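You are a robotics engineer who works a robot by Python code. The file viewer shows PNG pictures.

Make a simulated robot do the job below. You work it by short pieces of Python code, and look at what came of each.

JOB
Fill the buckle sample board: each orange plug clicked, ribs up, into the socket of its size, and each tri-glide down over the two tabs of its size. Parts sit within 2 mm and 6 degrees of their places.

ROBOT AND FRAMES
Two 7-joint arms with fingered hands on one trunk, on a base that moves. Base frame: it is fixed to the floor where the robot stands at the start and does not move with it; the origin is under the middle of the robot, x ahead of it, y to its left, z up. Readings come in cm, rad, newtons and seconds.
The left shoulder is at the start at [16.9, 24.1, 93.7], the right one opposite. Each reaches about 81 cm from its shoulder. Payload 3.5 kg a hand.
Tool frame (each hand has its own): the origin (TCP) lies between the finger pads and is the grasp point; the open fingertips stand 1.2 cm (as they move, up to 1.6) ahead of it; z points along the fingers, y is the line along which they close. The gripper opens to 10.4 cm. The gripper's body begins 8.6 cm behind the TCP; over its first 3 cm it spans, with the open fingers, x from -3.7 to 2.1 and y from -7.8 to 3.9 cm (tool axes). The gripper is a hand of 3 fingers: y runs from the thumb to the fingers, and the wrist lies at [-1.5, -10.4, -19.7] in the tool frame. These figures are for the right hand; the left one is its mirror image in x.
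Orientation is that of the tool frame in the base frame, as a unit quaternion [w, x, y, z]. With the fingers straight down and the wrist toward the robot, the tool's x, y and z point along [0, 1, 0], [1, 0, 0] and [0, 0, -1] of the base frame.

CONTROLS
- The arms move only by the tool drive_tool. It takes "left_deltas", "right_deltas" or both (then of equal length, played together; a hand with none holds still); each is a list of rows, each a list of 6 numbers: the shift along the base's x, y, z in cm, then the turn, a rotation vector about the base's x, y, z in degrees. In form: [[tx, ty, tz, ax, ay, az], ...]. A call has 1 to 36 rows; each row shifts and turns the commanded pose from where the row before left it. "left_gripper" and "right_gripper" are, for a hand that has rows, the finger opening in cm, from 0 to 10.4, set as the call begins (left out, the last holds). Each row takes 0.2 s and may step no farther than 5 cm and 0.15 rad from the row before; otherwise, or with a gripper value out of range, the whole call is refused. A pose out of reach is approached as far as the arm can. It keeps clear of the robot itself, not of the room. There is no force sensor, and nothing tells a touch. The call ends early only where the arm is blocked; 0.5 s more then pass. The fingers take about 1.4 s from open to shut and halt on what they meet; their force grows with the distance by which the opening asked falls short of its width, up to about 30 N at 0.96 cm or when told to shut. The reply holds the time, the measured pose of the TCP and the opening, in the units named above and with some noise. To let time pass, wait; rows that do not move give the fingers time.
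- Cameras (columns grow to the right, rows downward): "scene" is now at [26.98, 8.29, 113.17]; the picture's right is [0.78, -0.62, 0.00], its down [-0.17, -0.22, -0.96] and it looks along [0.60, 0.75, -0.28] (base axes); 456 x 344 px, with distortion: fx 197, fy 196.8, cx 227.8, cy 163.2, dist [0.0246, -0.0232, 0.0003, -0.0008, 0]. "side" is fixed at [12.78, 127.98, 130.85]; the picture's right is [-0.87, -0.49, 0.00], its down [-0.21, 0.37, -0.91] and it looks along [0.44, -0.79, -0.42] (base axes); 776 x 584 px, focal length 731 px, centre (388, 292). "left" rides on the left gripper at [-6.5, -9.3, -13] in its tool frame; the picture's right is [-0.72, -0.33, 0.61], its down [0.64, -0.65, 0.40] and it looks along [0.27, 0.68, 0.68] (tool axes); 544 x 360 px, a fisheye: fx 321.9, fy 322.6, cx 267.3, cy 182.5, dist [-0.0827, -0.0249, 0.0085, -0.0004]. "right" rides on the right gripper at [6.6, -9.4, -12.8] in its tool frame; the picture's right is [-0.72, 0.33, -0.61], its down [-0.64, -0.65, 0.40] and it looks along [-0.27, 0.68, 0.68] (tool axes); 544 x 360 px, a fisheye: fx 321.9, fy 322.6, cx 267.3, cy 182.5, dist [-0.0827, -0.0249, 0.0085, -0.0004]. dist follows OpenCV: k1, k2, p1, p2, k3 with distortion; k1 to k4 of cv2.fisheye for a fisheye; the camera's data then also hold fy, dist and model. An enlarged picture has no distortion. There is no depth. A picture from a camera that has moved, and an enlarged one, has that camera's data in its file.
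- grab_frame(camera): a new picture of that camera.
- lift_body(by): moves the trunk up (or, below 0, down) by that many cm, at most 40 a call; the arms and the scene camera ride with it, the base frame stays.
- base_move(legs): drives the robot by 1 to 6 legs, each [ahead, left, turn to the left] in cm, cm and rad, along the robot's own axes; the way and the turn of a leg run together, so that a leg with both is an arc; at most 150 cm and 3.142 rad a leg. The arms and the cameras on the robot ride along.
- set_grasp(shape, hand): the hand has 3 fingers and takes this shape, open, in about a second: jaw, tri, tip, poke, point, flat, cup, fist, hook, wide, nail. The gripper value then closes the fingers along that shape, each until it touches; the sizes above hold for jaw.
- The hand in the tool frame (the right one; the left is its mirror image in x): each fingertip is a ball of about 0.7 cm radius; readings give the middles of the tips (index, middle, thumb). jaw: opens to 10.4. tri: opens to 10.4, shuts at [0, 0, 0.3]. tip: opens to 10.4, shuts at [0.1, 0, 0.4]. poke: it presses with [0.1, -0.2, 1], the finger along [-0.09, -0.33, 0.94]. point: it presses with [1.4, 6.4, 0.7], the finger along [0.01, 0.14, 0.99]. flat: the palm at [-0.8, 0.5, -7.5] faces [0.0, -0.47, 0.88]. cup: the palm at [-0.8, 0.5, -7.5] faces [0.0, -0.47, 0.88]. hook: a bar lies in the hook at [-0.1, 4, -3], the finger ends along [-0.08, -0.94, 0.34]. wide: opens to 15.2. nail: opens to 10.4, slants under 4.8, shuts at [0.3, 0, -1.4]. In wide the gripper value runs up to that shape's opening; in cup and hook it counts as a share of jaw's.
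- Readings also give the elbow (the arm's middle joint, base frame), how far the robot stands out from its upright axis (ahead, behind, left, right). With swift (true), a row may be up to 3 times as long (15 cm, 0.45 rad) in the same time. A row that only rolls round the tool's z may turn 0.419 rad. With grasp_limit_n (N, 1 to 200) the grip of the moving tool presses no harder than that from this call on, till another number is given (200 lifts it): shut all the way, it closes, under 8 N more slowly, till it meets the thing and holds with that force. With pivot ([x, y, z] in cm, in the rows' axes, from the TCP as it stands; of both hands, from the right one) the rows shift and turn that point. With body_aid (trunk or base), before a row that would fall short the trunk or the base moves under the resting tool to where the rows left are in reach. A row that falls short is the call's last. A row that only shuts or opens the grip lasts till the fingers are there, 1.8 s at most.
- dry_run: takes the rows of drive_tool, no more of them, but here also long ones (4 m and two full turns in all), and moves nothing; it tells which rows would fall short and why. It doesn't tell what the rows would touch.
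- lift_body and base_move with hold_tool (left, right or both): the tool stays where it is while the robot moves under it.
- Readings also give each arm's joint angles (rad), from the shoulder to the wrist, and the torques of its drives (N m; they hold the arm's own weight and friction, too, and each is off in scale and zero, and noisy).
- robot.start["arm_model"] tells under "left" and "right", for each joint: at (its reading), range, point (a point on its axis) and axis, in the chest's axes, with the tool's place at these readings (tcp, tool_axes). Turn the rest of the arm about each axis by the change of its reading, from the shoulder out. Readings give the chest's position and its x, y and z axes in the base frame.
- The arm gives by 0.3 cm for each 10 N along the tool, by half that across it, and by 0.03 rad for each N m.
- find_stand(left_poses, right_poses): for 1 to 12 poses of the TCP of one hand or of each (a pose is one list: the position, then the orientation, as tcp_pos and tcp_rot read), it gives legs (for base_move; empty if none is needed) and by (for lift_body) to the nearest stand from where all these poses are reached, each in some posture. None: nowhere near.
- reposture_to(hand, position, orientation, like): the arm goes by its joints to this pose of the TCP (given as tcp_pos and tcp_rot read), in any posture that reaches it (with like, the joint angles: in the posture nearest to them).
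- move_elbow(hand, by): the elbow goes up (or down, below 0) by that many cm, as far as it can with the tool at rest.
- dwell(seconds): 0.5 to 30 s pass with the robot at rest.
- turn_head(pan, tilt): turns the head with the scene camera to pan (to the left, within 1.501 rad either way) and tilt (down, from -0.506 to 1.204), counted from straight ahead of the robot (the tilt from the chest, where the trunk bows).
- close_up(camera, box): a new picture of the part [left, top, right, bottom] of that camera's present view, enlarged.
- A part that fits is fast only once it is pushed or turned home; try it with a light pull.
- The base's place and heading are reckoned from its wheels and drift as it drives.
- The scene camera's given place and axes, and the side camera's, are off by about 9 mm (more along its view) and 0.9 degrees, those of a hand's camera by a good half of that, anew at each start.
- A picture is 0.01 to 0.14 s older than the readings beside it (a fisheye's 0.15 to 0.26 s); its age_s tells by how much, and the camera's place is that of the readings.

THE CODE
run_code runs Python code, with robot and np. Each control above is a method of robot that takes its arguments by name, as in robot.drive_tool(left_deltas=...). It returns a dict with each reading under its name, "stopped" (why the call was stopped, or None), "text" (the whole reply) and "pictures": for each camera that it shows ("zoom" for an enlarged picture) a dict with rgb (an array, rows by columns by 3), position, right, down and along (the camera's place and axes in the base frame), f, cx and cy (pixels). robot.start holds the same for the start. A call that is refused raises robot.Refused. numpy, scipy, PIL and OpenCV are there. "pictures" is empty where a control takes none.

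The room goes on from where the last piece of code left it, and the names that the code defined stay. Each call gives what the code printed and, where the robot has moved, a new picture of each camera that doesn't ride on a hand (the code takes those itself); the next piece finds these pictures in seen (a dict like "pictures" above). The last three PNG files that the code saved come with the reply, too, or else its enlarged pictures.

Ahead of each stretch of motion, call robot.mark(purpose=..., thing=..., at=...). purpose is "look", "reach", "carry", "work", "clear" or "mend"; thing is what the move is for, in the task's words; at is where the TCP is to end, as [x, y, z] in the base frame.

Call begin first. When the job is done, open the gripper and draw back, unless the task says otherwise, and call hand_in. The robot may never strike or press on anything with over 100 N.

Request:
begin()

```text
The code runs in /workdir/runs/start0.
t: 0.0
left_tcp_pos: [36.71, 43.25, 115.14]
left_tcp_rot: [0.0, 0.707, 0.707, 0.0]
left_opening: 10.38
left_shape: jaw
left_fingertips: [[-0.54, 5.73, 0.29], [1.15, 5.94, 0.41], [0.0, -5.93, 0.22]]
left_joint angles: [0.696, 2.07, 0.859, 1.459, 2.028, -2.004, 0.293]
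left_joint torques: [1.29, 9.85, 3.59, -1.44, -0.07, 0.5, -0.04]
left_elbow: [14.44, 49.31, 109.85]
right_tcp_pos: [53.61, 3.57, 118.49]
right_tcp_rot: [0.0, 0.706, 0.708, 0.001]
right_opening: 10.38
right_shape: jaw
right_fingertips: [[0.63, 5.79, 0.35], [-1.05, 5.83, 0.41], [0.03, -5.98, 0.21]]
right_joint angles: [2.96, -0.274, -1.204, 0.435, -1.695, 1.958, -2.402]
right_joint torques: [9.95, 3.97, 1.86, -1.24, -0.25, -0.35, -0.02]
right_elbow: [32.24, -13.22, 117.4]
trunk travel left (down, up): [-3.9, 71.5]
robot x, y, heading: [0.04, 0.04, 0.002]
stands out: [61.1, 24.0, 56.4, 30.6]
chest position: [15.07, 0.02, 94.44]
chest axes: [[0.9077, 0.0, -0.4197], [0.0, 1.0, 0.0], [0.4197, 0.0, 0.9077]]
head pan, tilt: [0.901, 0.283]
at 0 s; pictures: scene, side
```

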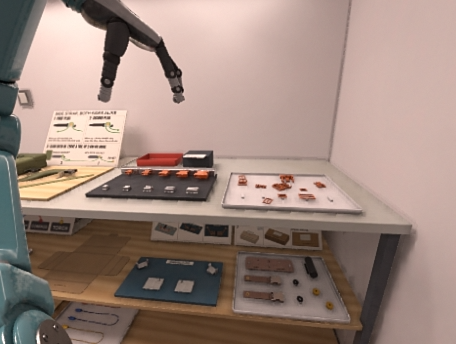

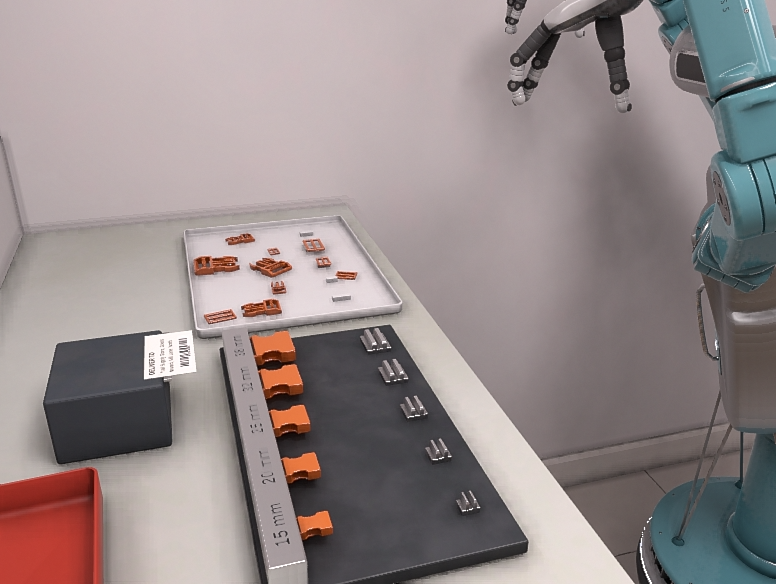

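```python
import numpy as np, cv2, os
from PIL import Image
print(robot.start.keys())
for k,v in robot.start['pictures'].items():
    print(k,{a:(b if a!='rgb' else b.shape) for a,b in v.items()})
print(robot.start['arm_model'])
r=robot.close_up(camera='side',box=[170,200,420,350])
r2=robot.close_up(camera='side',box=[210,310,540,584])
r3=robot.close_up(camera='scene',box=[70,140,380,240])
print({a:(b if a!='rgb' else b.shape) for a,b in r['pictures']['zoom'].items()})
```

```text
dict_keys(['stopped', 'text', 't', 'left_tcp_pos', 'left_tcp_rot', 'left_opening', 'left_shape', 'left_fingertips', 'left_joint angles', 'left_joint torques', 'left_elbow', 'right_tcp_pos', 'right_tcp_rot', 'right_opening', 'right_shape', 'right_fingertips', 'right_joint angles', 'right_joint torques', 'right_elbow', 'trunk travel left (down, up)', 'robot x, y, heading', 'stands out', 'chest position', 'chest axes', 'head pan, tilt', 'pictures', 'arm_model'])
scene {'position': array([ 26.98,   8.29, 113.17]), 'right': array([ 0.7838, -0.621 ,  0.    ]), 'down': array([-0.1734, -0.2189, -0.9602]), 'along': array([ 0.5963,  0.7527, -0.2792]), 'f': 197.0, 'cx': 227.8, 'cy': 163.2, 'fy': 196.8, 'dist': array([ 0.0246, -0.0232,  0.0003, -0.0008,  0.    ]), 'model': 'radial', 'age_s': 0.049, 'rgb': (344, 456, 3)}
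right {'position': array([ 44.03,  10.25, 131.14]), 'right': array([ 0.3274, -0.7186,  0.6134]), 'down': array([-0.6513, -0.6421, -0.4045]), 'along': array([ 0.6846, -0.267 , -0.6783]), 'f': 321.9, 'cx': 267.3, 'cy': 182.5, 'fy': 322.6, 'dist': array([-0.0827, -0.0249,  0.0085, -0.0004]), 'model': 'fisheye', 'age_s': 0.191, 'rgb': (360, 544, 3)}
left {'position': array([ 27.33,  36.93, 128.15]), 'right': array([-0.3251, -0.7194, -0.6137]), 'down': array([-0.6539,  0.6398, -0.4037]), 'along': array([ 0.6832,  0.2701, -0.6784]), 'f': 321.9, 'cx': 267.3, 'cy': 182.5, 'fy': 322.6, 'dist': array([-0.0827, -0.0249,  0.0085, -0.0004]), 'model': 'fisheye', 'age_s': 0.174, 'rgb': (360, 544, 3)}
side {'position': array([ 12.78, 127.98, 130.85]), 'right': array([-0.8735, -0.4869,  0.    ]), 'down': array([-0.2066,  0.3706, -0.9055]), 'along': array([ 0.4409, -0.791 , -0.4242]), 'f': 731.1, 'cx': 388.0, 'cy': 292.0, 'age_s': 0.045, 'rgb': (584, 776, 3)}
{'left': {'at': [0.69726, 2.07066, 0.85835, 1.4591, 2.02807, -2.00434, 0.29339], 'range': [[-1.15192, 2.96706], [-0.40143, 2.56563], [-2.56563, 2.56563], [0.03491, 2.51327], [-2.86234, 2.86234], [-2.00713, 2.00713], [-3.00197, 3.00197]], 'point': [[2.0, 17.35, 0.0], [2.0, 24.05, 0.0], [-0.78, 31.99, 3.32], [-7.07, 49.48, 13.75], [-7.61, 49.76, 23.09], [-6.86, 44.79, 41.34], [-2.01, 44.79, 38.74]], 'axis': [[0.0, -1.0, 0.0], [0.7666, 0.0, 0.6421], [0.3078, -0.8776, -0.3674], [0.9485, 0.3133, 0.0461], [-0.0399, 0.2627, -0.9641], [-0.1368, -0.9572, -0.2551], [-0.8814, 0.0001, 0.4723]], 'slides': [False, False, False, False, False, False, False], 'tcp': [10.9, 43.28, 27.82], 'tool_axes': [[0.0003, 1.0, 0.0003], [0.9076, -0.0004, 0.4197], [0.4197, 0.0001, -0.9076]]}, 'right': {'at': [2.96008, -0.27437, -1.2041, 0.43476, -1.69541, 1.95843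, -2.40192], 'range': [[-1.15192, 2.96706], [-0.40143, 2.56563], [-2.56563, 2.56563], [0.03491, 2.51327], [-2.86234, 2.86234], [-2.00713, 2.00713], [-3.00197, 3.00197]], 'point': [[2.0, -17.35, 0.0], [2.0, -24.05, 0.0], [3.57, -21.6, 8.57], [6.1, -13.3, 28.03], [7.26, -9.75, 36.61], [7.07, 2.07, 51.4], [11.91, 2.07, 48.8]], 'axis': [[0.0, -1.0, 0.0], [0.9836, 0.0, -0.1806], [0.1738, 0.2709, 0.9468], [-0.9007, -0.345, 0.2641], [-0.0101, 0.6243, 0.7811], [-0.3191, 0.7383, -0.5942], [0.8812, 0.0003, -0.4728]], 'slides': [False, False, False, False, False, False, False], 'tcp': [24.82, 3.58, 37.87], 'tool_axes': [[-0.0005, 1.0, -0.0003], [0.9079, 0.0006, 0.4192], [0.4192, -0.0001, -0.9079]]}}
{'position': array([ 12.78, 127.98, 130.85]), 'right': array([-0.8735, -0.4869,  0.    ]), 'down': array([-0.2066,  0.3706, -0.9055]), 'along': array([ 0.4409, -0.791 , -0.4242]), 'f': 2269.3, 'cx': 676.7, 'cy': 344.8, 'age_s': 0.045, 'rgb': (584, 776, 3)}
at 0 s; pictures: 002_zoom.png, 003_zoom.png, 004_zoom.png
```

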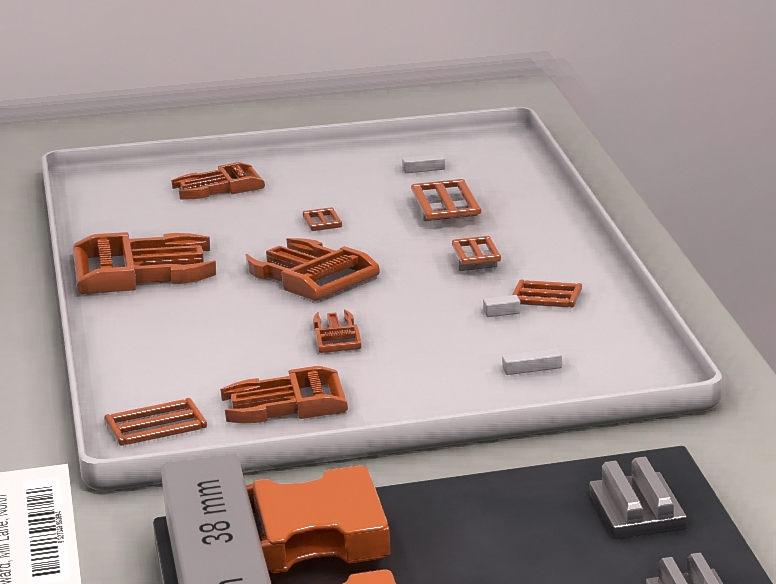

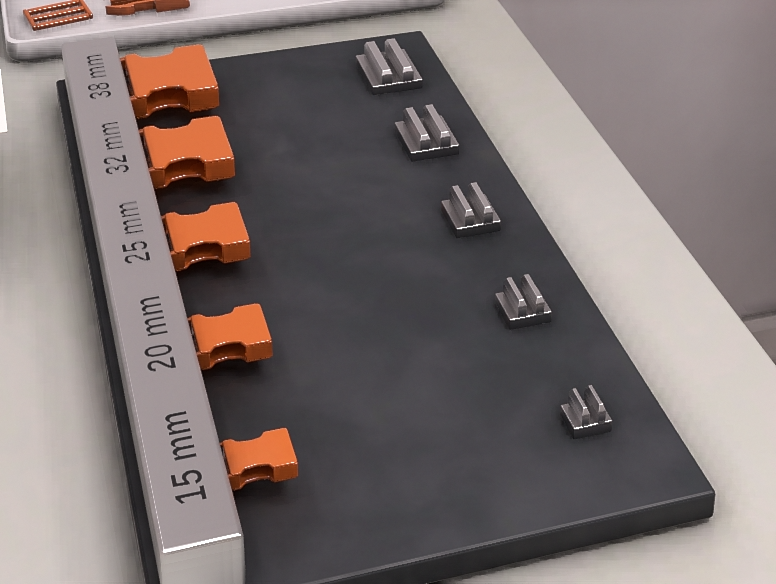

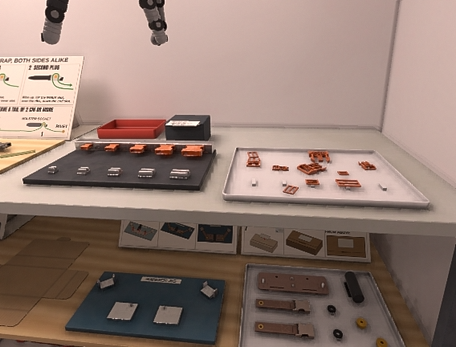

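```python
def save(p,name,scale=1):
    im=Image.fromarray(p['rgb'] if isinstance(p,dict) else p)
    if scale!=1: im=im.resize((int(im.width*scale),int(im.height*scale)),Image.LANCZOS)
    im.save(name)
def zoom(cam,box):
    return robot.close_up(camera=cam,box=box)['pictures']['zoom']
def grab(cam):
    r=robot.grab_frame(camera=cam)
    return r['pictures'][cam]
Z={}
Z['a']=zoom('side',[185,225,305,315]); 
Z['b']=zoom('side',[260,220,380,310]); 
Z['c']=zoom('side',[195,275,315,365]);
save(Z['a'],'a.png',1.5);save(Z['b'],'b.png',1.5);save(Z['c'],'c.png',1.5)
```

```text
at 0 s; pictures: a.png, b.png, c.png
```

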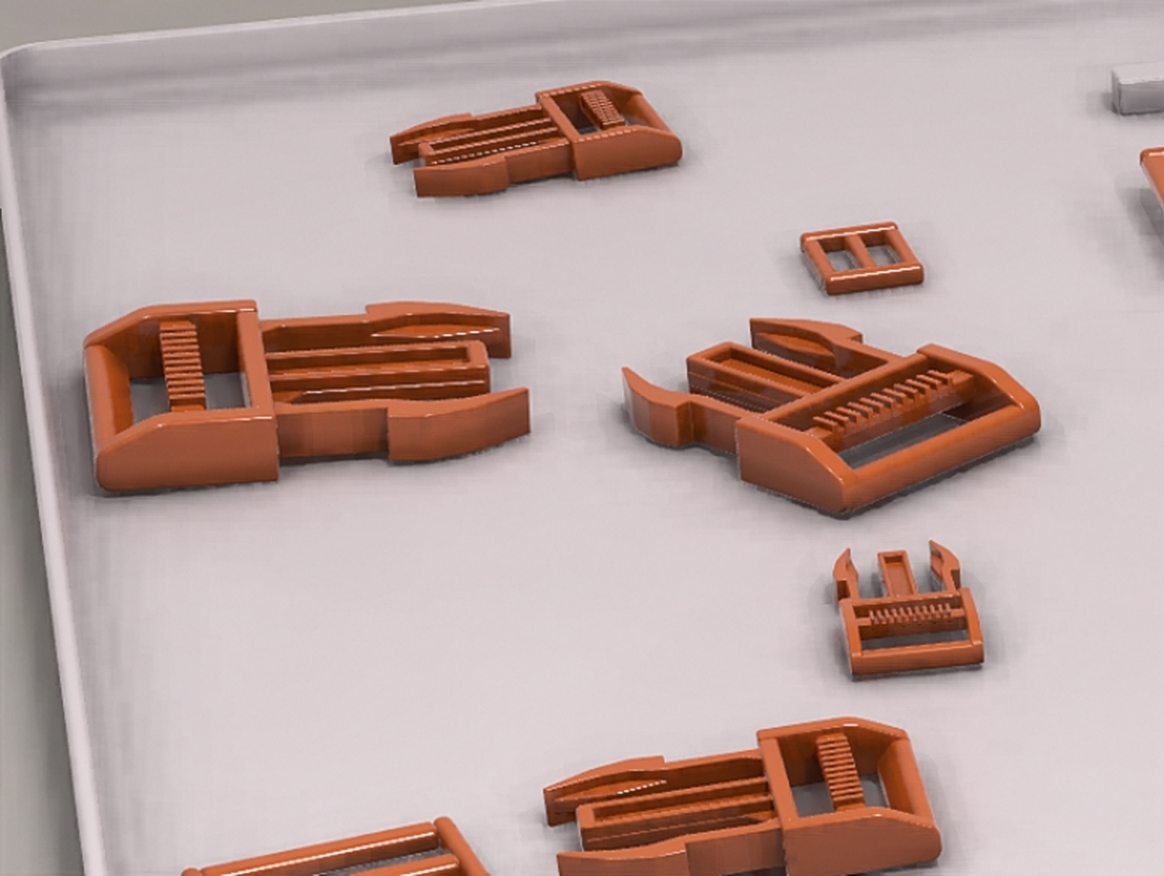

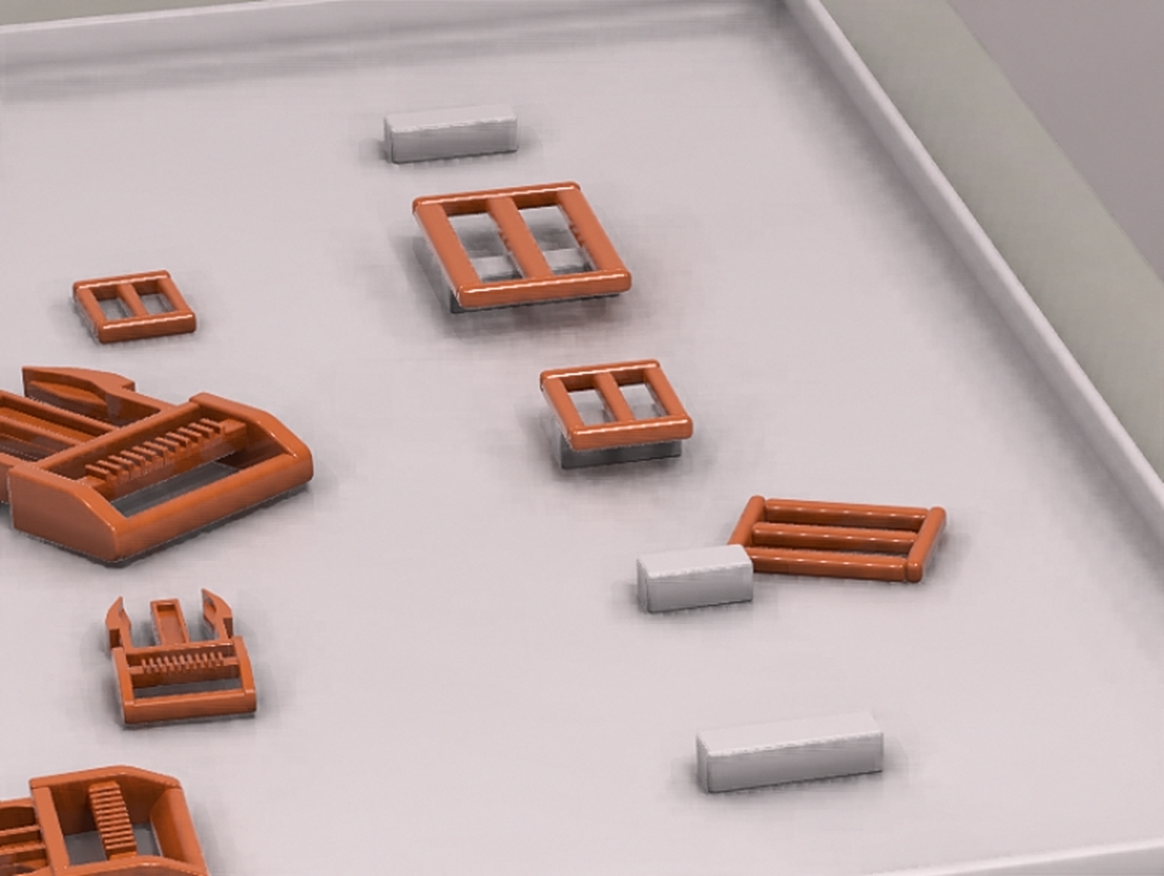

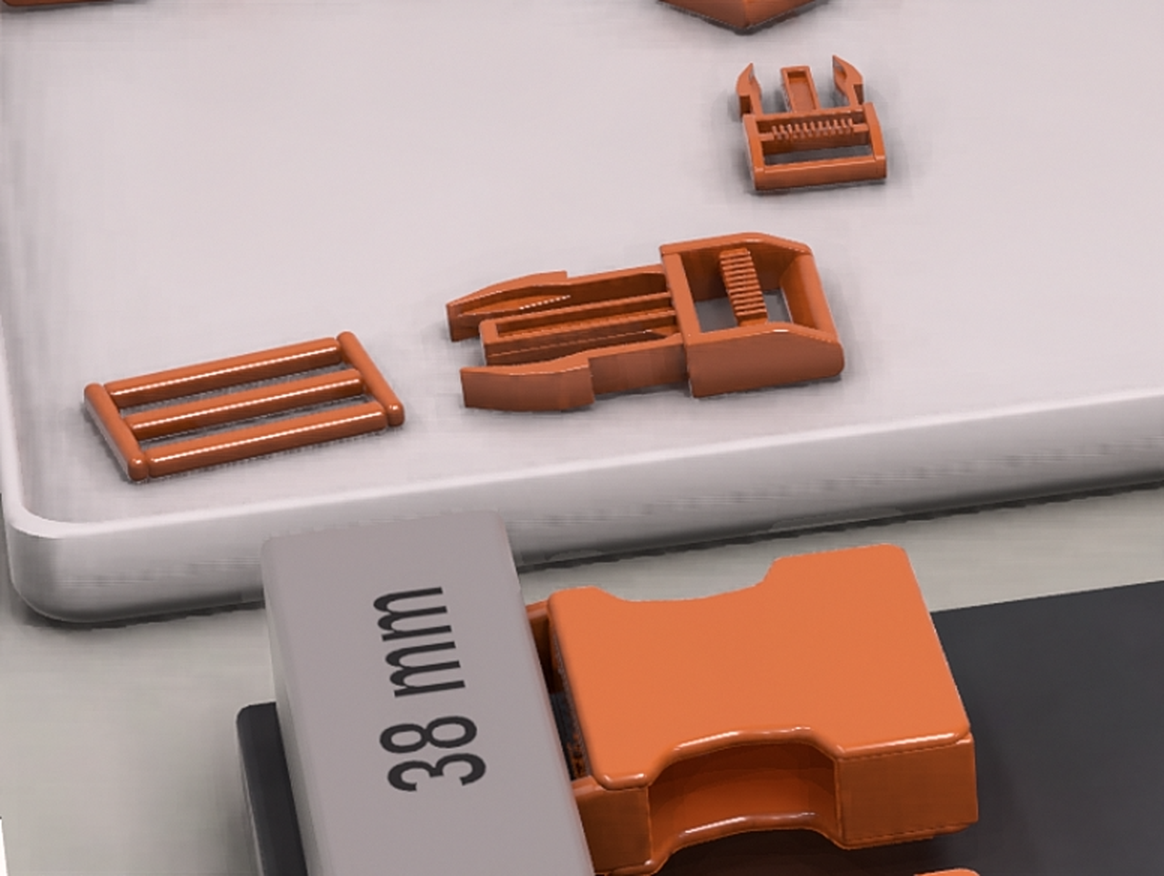

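```python
save(grab('left'),'l.png',1.5);save(grab('right'),'r.png',1.5)
```

```text
at 0 s; pictures: l.png, r.png
```

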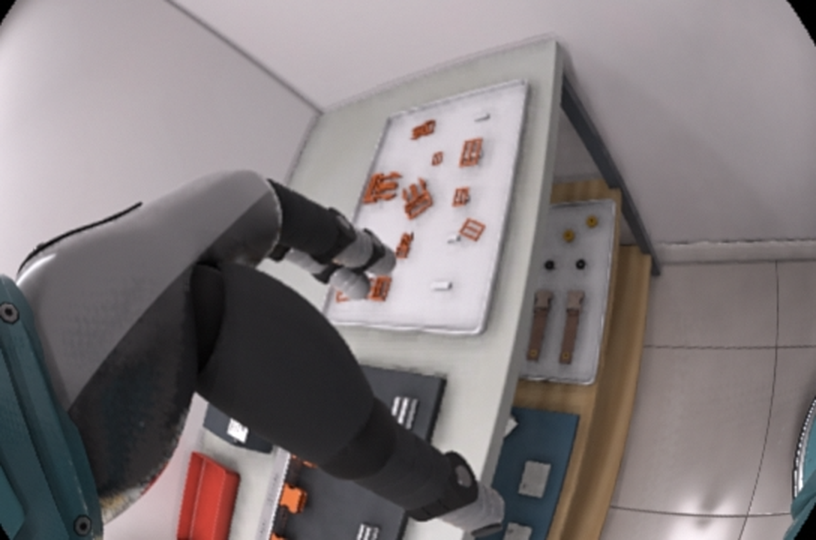

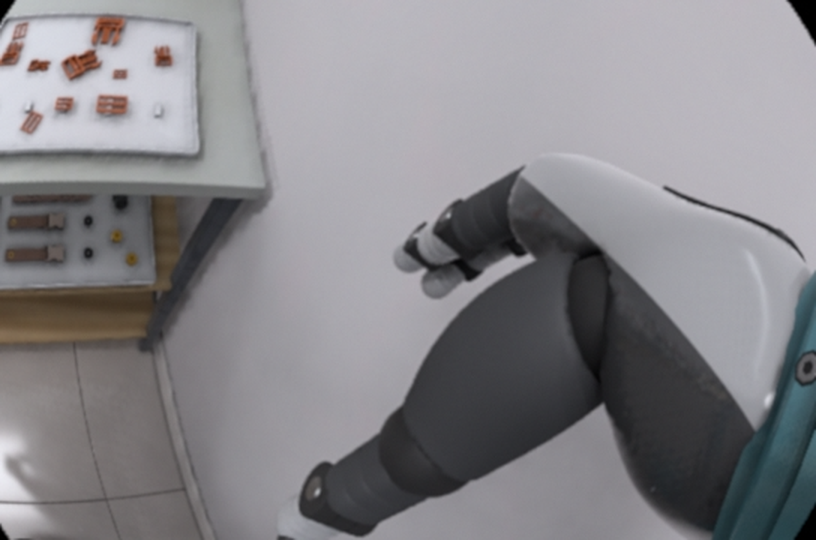

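```python
from scipy.spatial.transform import Rotation as Rot
from scipy.optimize import least_squares
def camR(p): return np.stack([p['right'],p['down'],p['along']],1)
def Kof(p): return np.array([[p['f'],0,p['cx']],[0,p.get('fy',p['f']),p['cy']],[0,0,1.]])
def raycam(p,uv):
    uv=np.atleast_2d(np.array(uv,float))
    m=p.get('model')
    if m=='fisheye':
        n=cv2.fisheye.undistortPoints(uv.reshape(-1,1,2),Kof(p),np.array(p['dist'],float).reshape(4,1)).reshape(-1,2)
    elif m=='radial':
        n=cv2.undistortPoints(uv.reshape(-1,1,2),Kof(p),np.array(p['dist'],float)).reshape(-1,2)
    else:
        n=(uv-[p['cx'],p['cy']])/[p['f'],p.get('fy',p['f'])]
    d=np.c_[n,np.ones(len(n))]
    return d/np.linalg.norm(d,axis=1,keepdims=True)
def ray(p,uv):
    return raycam(p,uv)@camR(p).T
def proj(p,X):
    X=np.atleast_2d(np.array(X,float))
    c=(X-p['position'])@camR(p)
    m=p.get('model')
    if m=='fisheye':
        r=np.hypot(c[:,0],c[:,1]); th=np.arctan2(r,c[:,2]); k=p['dist']
        thd=th*(1+k[0]*th**2+k[1]*th**4+k[2]*th**6+k[3]*th**8)
        n=c[:,:2]*(thd/np.maximum(r,1e-9))[:,None]
    elif m=='radial':
        n=c[:,:2]/c[:,2:]; k=p['dist']; r2=(n**2).sum(1); x,y=n.T
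        g=1+k[0]*r2+k[1]*r2**2+k[4]*r2**3
        n=np.c_[x*g+2*k[2]*x*y+k[3]*(r2+2*x*x), y*g+k[2]*(r2+2*y*y)+2*k[3]*x*y]
    else: n=c[:,:2]/c[:,2:]
    return n*[p['f'],p.get('fy',p['f'])]+[p['cx'],p['cy']]
def onz(p,uv,z):
    d=ray(p,uv); t=(z-p['position'][2])/d[:,2]
    return p['position']+d*t[:,None]
def tri(obs):
    A=np.zeros((3,3));b=np.zeros(3);L=[]
    for p,uv in obs:
        d=ray(p,uv)[0];M=np.eye(3)-np.outer(d,d);A+=M;b+=M@p['position'];L.append((M,p['position']))
    X=np.linalg.solve(A,b)
    return X,[round(float(np.linalg.norm(M@(X-c))),2) for M,c in L]
np.set_printoptions(precision=2,suppress=True,linewidth=150)
P0=robot.start['pictures']
Z['s1']=zoom('scene',[75,150,225,215])
Z['s2']=zoom('scene',[215,155,370,225])
Z['l1']=zoom('left',[200,40,380,240])
save(Z['s1'],'a.png',2.5);save(Z['s2'],'b.png',2.5);save(Z['l1'],'c.png',2.5)
for k in ['s1','s2','l1']: print({a:(b if a!='rgb' else b.shape) for a,b in Z[k].items()})
```

```text
{'position': array([ 26.98,   8.29, 113.17]), 'right': array([ 0.78, -0.62,  0.  ]), 'down': array([-0.17, -0.22, -0.96]), 'along': array([ 0.6 ,  0.75, -0.28]), 'f': 604.0, 'cx': 464.6, 'cy': 114.2, 'age_s': 0.049, 'rgb': (347, 456, 3)}
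{'position': array([ 26.98,   8.29, 113.17]), 'right': array([ 0.78, -0.62,  0.  ]), 'down': array([-0.17, -0.22, -0.96]), 'along': array([ 0.6 ,  0.75, -0.28]), 'f': 582.0, 'cx': 37.8, 'cy': 94.2, 'age_s': 0.049, 'rgb': (347, 456, 3)}
{'position': array([ 27.33,  36.93, 128.15]), 'right': array([-0.33, -0.72, -0.61]), 'down': array([-0.65,  0.64, -0.4 ]), 'along': array([ 0.68,  0.27, -0.68]), 'f': 770.7, 'cx': 204.6, 'cy': 396.8, 'age_s': 0.174, 'rgb': (544, 544, 3)}
at 0 s; pictures: a.png, b.png, c.png
```

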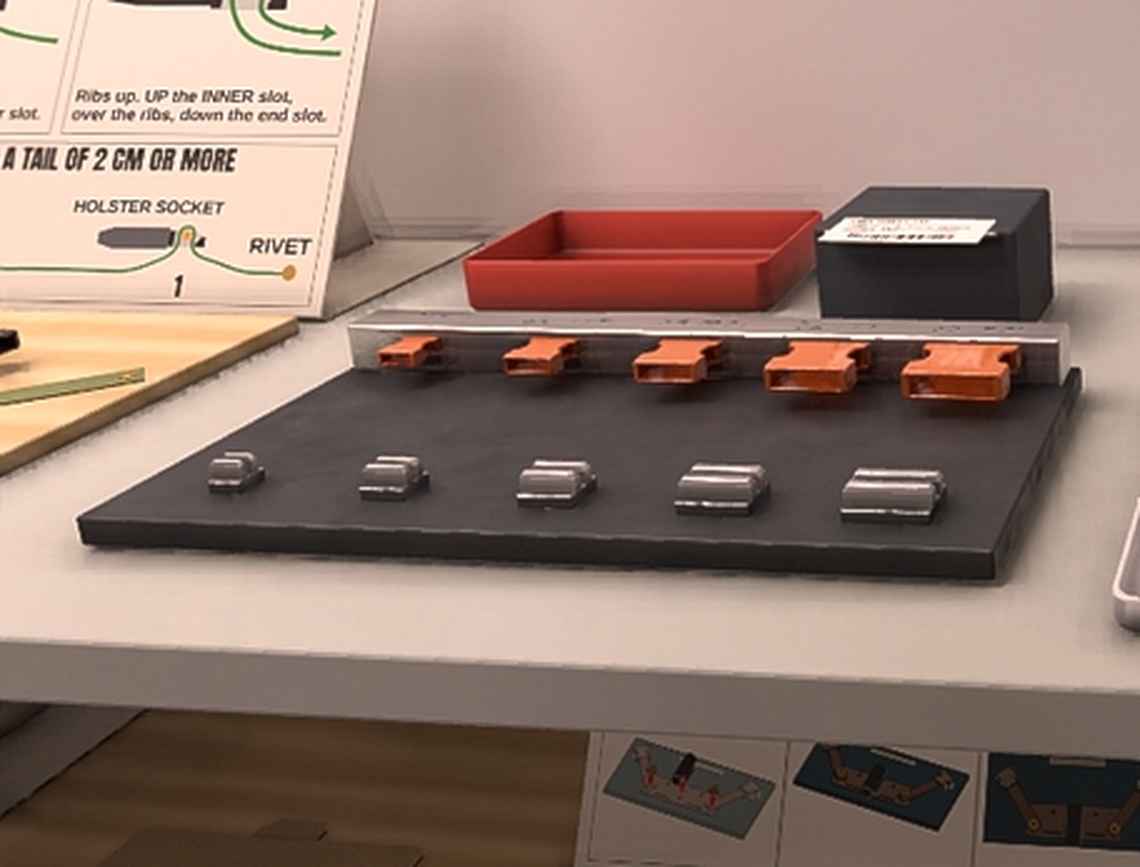

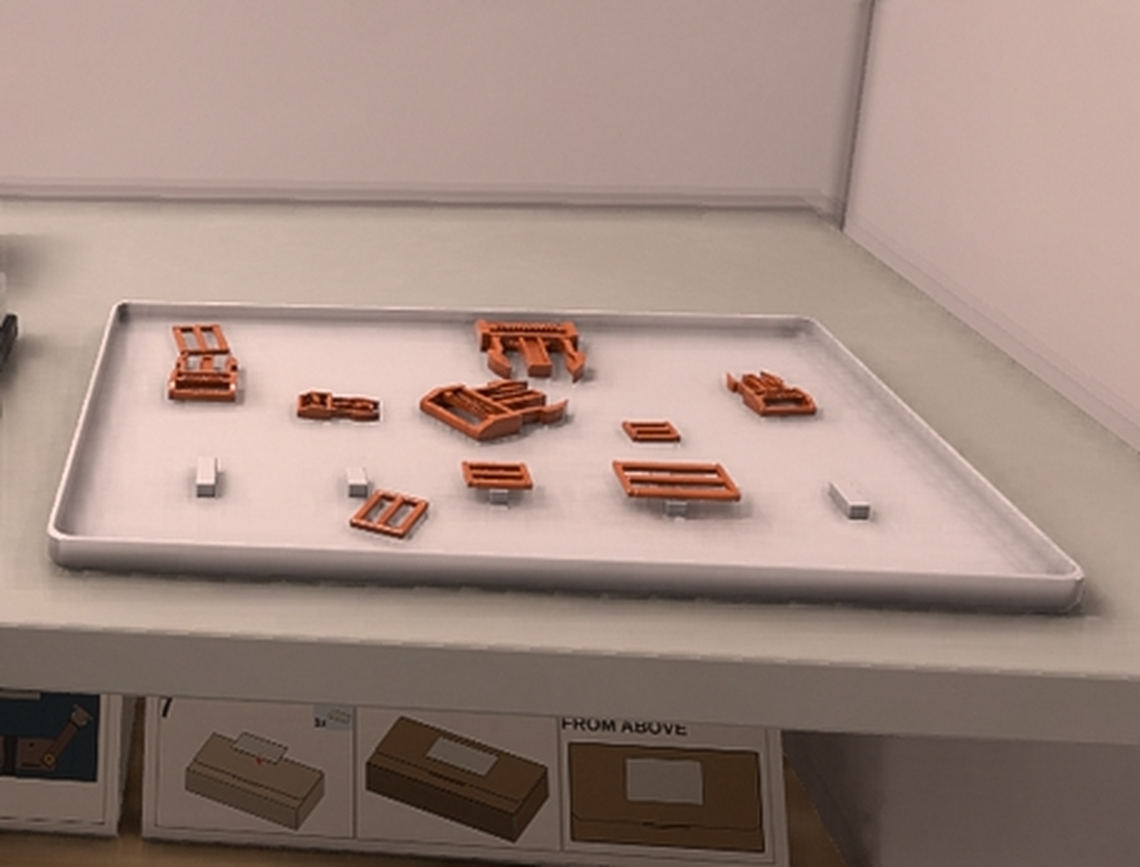

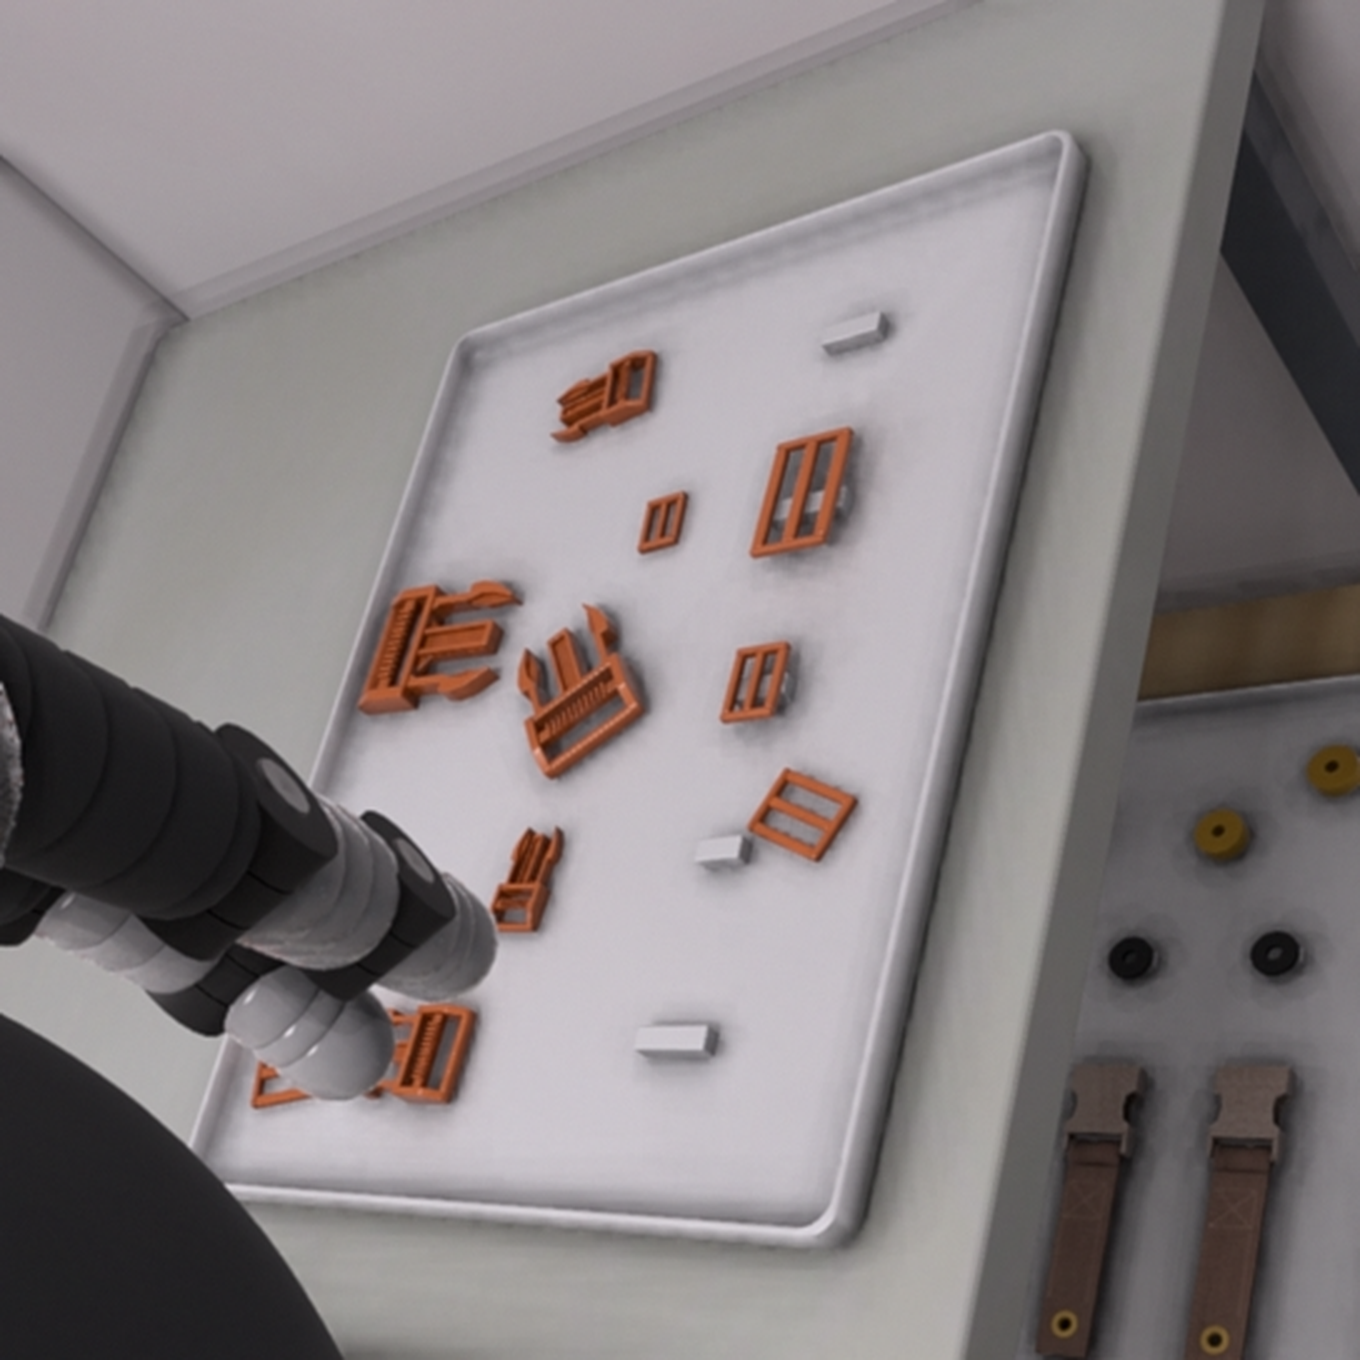

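```python
Z['d']=zoom('side',[210,310,540,584]); Z['e']=zoom('side',[170,200,420,350])
def S(uv,s): return np.array(uv,float)/s
pts={
 'rest5':[(Z['b'],S((450,116),1.5)),(Z['s2'],S((849,492),2.5)),(Z['l1'],S((853,325),2.5))],
 'rest2':[(Z['b'],S((695,558),1.5)),(Z['s2'],S((357,475),2.5)),(Z['l1'],S((720,845),2.5))],
 'rest1':[(Z['b'],S((790,733),1.5)),(Z['s2'],S((207,470),2.5)),(Z['l1'],S((672,1035),2.5))],
 'g38':[(Z['b'],S((522,240),1.5)),(Z['s2'],S((677,477),2.5)),(Z['l1'],S((802,491),2.5))],
 'g20':[(Z['b'],S((617,398),1.5)),(Z['s2'],S((497,473),2.5)),(Z['l1'],S((755,681),2.5))],
 'g15':[(Z['b'],S((134,300),1.5)),(Z['s2'],S((651,429),2.5)),(Z['l1'],S((662,520),2.5))],
 'g25':[(Z['b'],S((836,534),1.5)),(Z['s2'],S((389,510),2.5)),(Z['l1'],S((802,812),2.5))],
 'bFL':[(Z['d'],(715,491)),(Z['s1'],S((78,518),2.5))],
 'bFR':[(Z['d'],(419,31)),(Z['s1'],S((993,552),2.5))],
 'bBR':[(Z['d'],(56,80)),(Z['s1'],S((1080,368),2.5))],
 'railFL':[(Z['d'],(243,535)),(Z['s1'],S((349,325),2.5))],
 'tFL':[(Z['e'],(720,378)),(Z['s2'],S((50,538),2.5)),(Z['l1'],S((830,1232),2.5))],
 'tFR':[(Z['e'],(527,108)),(Z['s2'],S((1083,577),2.5)),(Z['l1'],S((1065,132),2.5))],
 'tBR':[(Z['e'],(44,154)),(Z['s2'],S((810,317),2.5)),(Z['l1'],S((460,340),2.5))],
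 'tBL':[(Z['e'],(83,460)),(Z['s2'],S((118,301),2.5))],
 'corner':[(P0['side'],(22,233)),(Z['s2'],S((843,228),2.5)),(Z['l1'],S((187,320),2.5))],
 's38':[(Z['d'],(180,70)),(Z['s1'],S((962,356),2.5))],
 's15':[(Z['d'],(262,447)),(Z['s1'],S((410,345),2.5))],
}
L0={}
for k,o in pts.items():
    X,e=tri(o);L0[k]=X;print(k,X,e)
for a,b in [('bFL','bFR'),('tFL','tFR'),('rest1','rest5'),('bFR','bBR')]:
    d=L0[b]-L0[a];print(a,b,np.linalg.norm(d),np.degrees(np.arctan2(d[1],d[0])))
```

```text
rest5 [82.8  31.37 86.77] [0.07, 0.74, 0.77]
rest2 [68.87 44.92 86.54] [0.14, 0.84, 0.77]
rest1 [64.41 49.27 86.43] [0.19, 0.91, 0.78]
g38 [78.05 36.12 86.99] [0.11, 0.85, 0.83]
g20 [72.88 41.   86.92] [0.12, 0.84, 0.81]
g15 [83.07 40.27 86.3 ] [0.08, 0.85, 0.89]
g25 [67.93 42.38 86.21] [0.17, 0.86, 0.74]
bFL [26.34 81.45 86.1 ] [1.12, 1.12]
bFR [54.32 53.73 86.77] [0.55, 0.55]
bBR [69.6  69.27 86.71] [0.43, 0.43]
railFL [39.66 94.07 88.55] [0.94, 0.94]
tFL [55.34 48.06 86.87] [0.19, 0.89, 0.77]
tFR [81.5  22.81 87.32] [0.12, 0.69, 0.72]
tBR [100.64  42.08  87.1 ] [0.17, 1.02, 1.18]
tBL [75.08 67.22 86.91] [0.41, 0.41]
corner [128.3   53.39  84.6 ] [0.87, 1.22, 1.94]
s38 [61.63 68.01 89.17] [0.7, 0.7]
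s15 [41.7  89.71 88.21] [0.83, 0.83]
bFL bFR 39.3908673933294 -44.731891313444656
tFL tFR 36.362037148005136 -43.97721912335776
rest1 rest5 25.662824710781212 -44.23818094395459
bFR bBR 21.790477967576262 45.48659318900629
at 0 s; pictures: 013_zoom.png, 014_zoom.png
```

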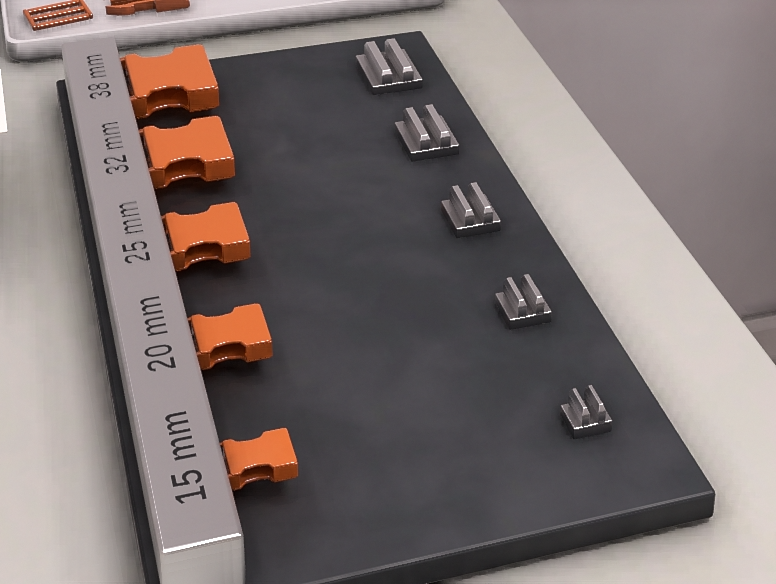

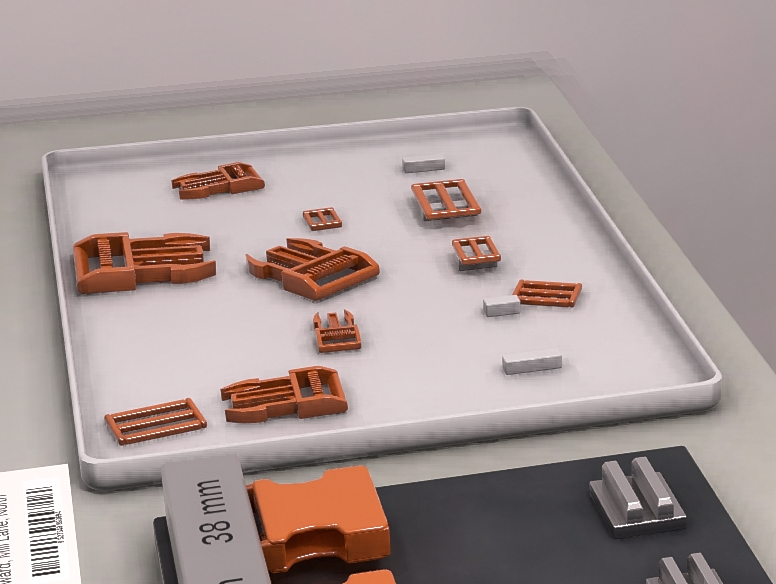

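```python
def zc(cam,c,w=None):
    W,H={'side':(776,584),'scene':(456,344),'left':(544,360),'right':(544,360)}[cam]
    w=w or W/6
    h=w*H/W if cam in('side','scene') else w
    return zoom(cam,[int(round(c[0]-w/2)),int(round(c[1]-h/2)),int(round(c[0]+w/2)),int(round(c[1]+h/2))])
Z['f']=zc('side',(310,495));Z['g']=zc('side',(450,475));Z['h']=zc('side',(395,370))
save(Z['f'],'a.png',1.5);save(Z['g'],'b.png',1.5);save(Z['h'],'c.png',1.5)
for k in 'fgh':print(Z[k]['f'],Z[k]['cx'],Z[k]['cy'])
```

```text
4356.7 852.8 -917.7
4356.7 18.5 -798.5
4356.7 346.3 -172.8
at 0 s; pictures: a.png, b.png, c.png
```

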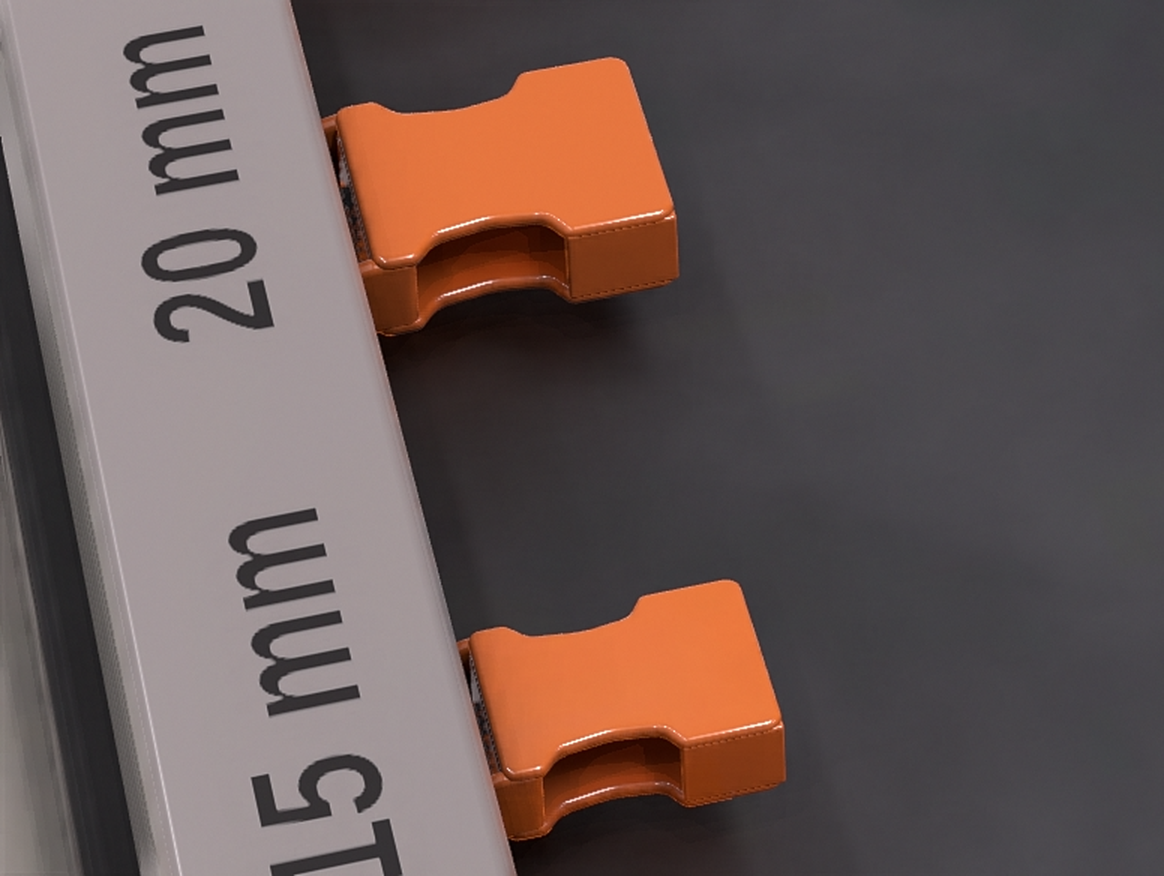

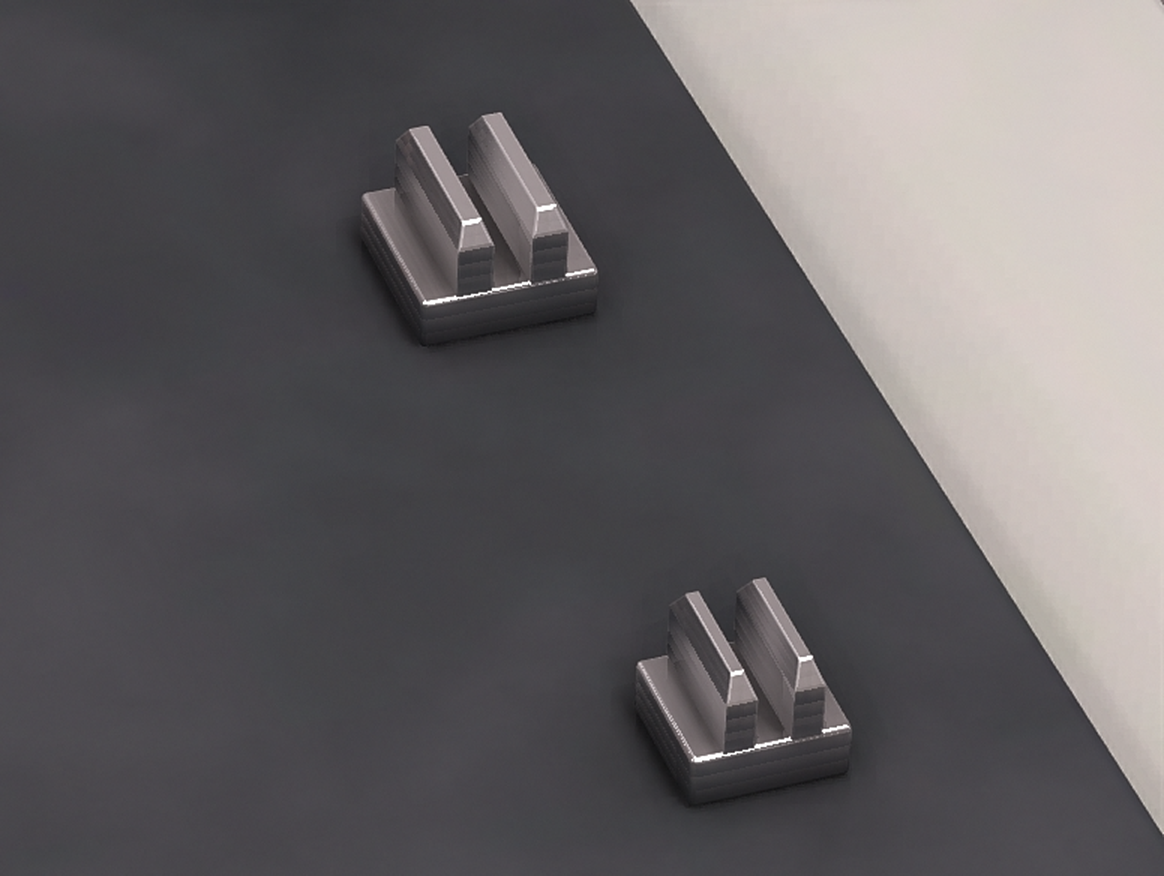

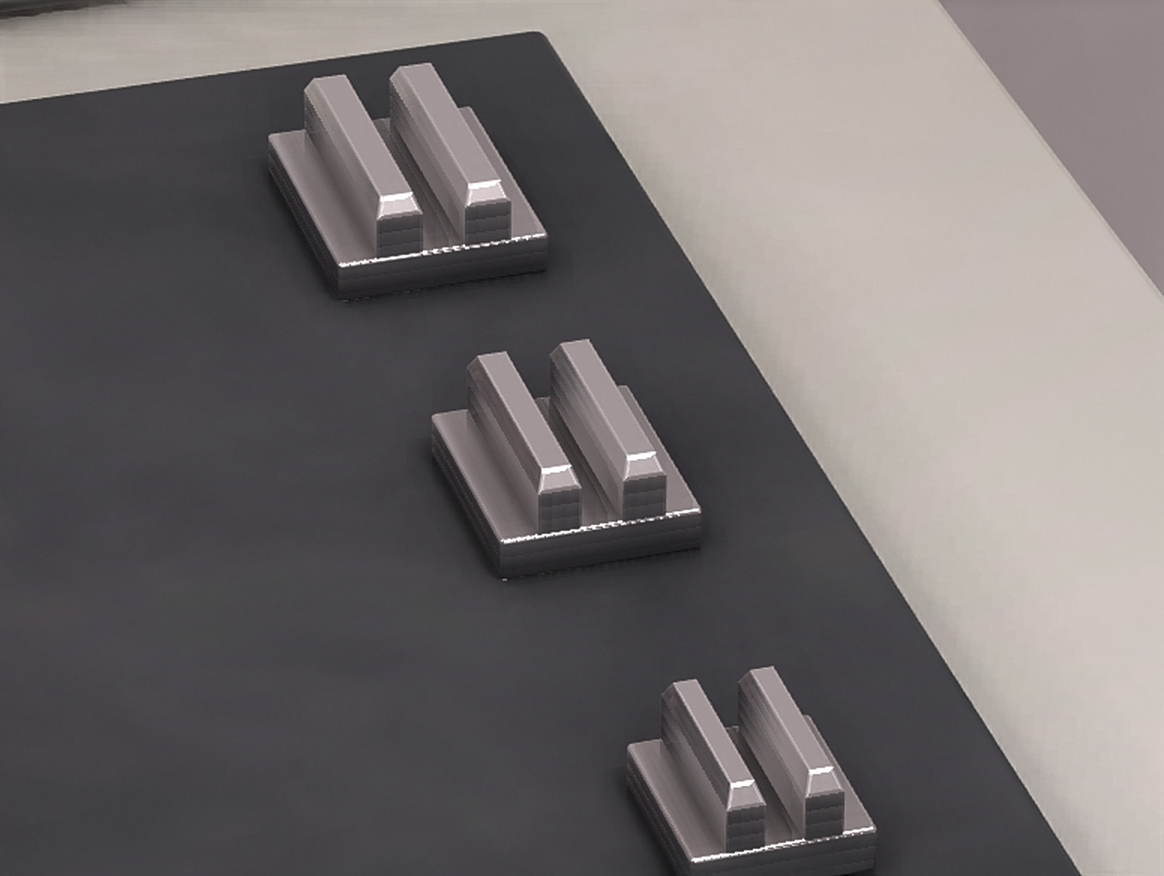

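```python
Z['i']=zc('side',(570,75),150);Z['j']=zc('scene',(175,178));Z['k']=zc('scene',(125,180))
save(Z['i'],'a.png',1.5);save(Z['j'],'b.png',2.5);save(Z['k'],'c.png',2.5)
```

```text
at 0 s; pictures: a.png, b.png, c.png
```

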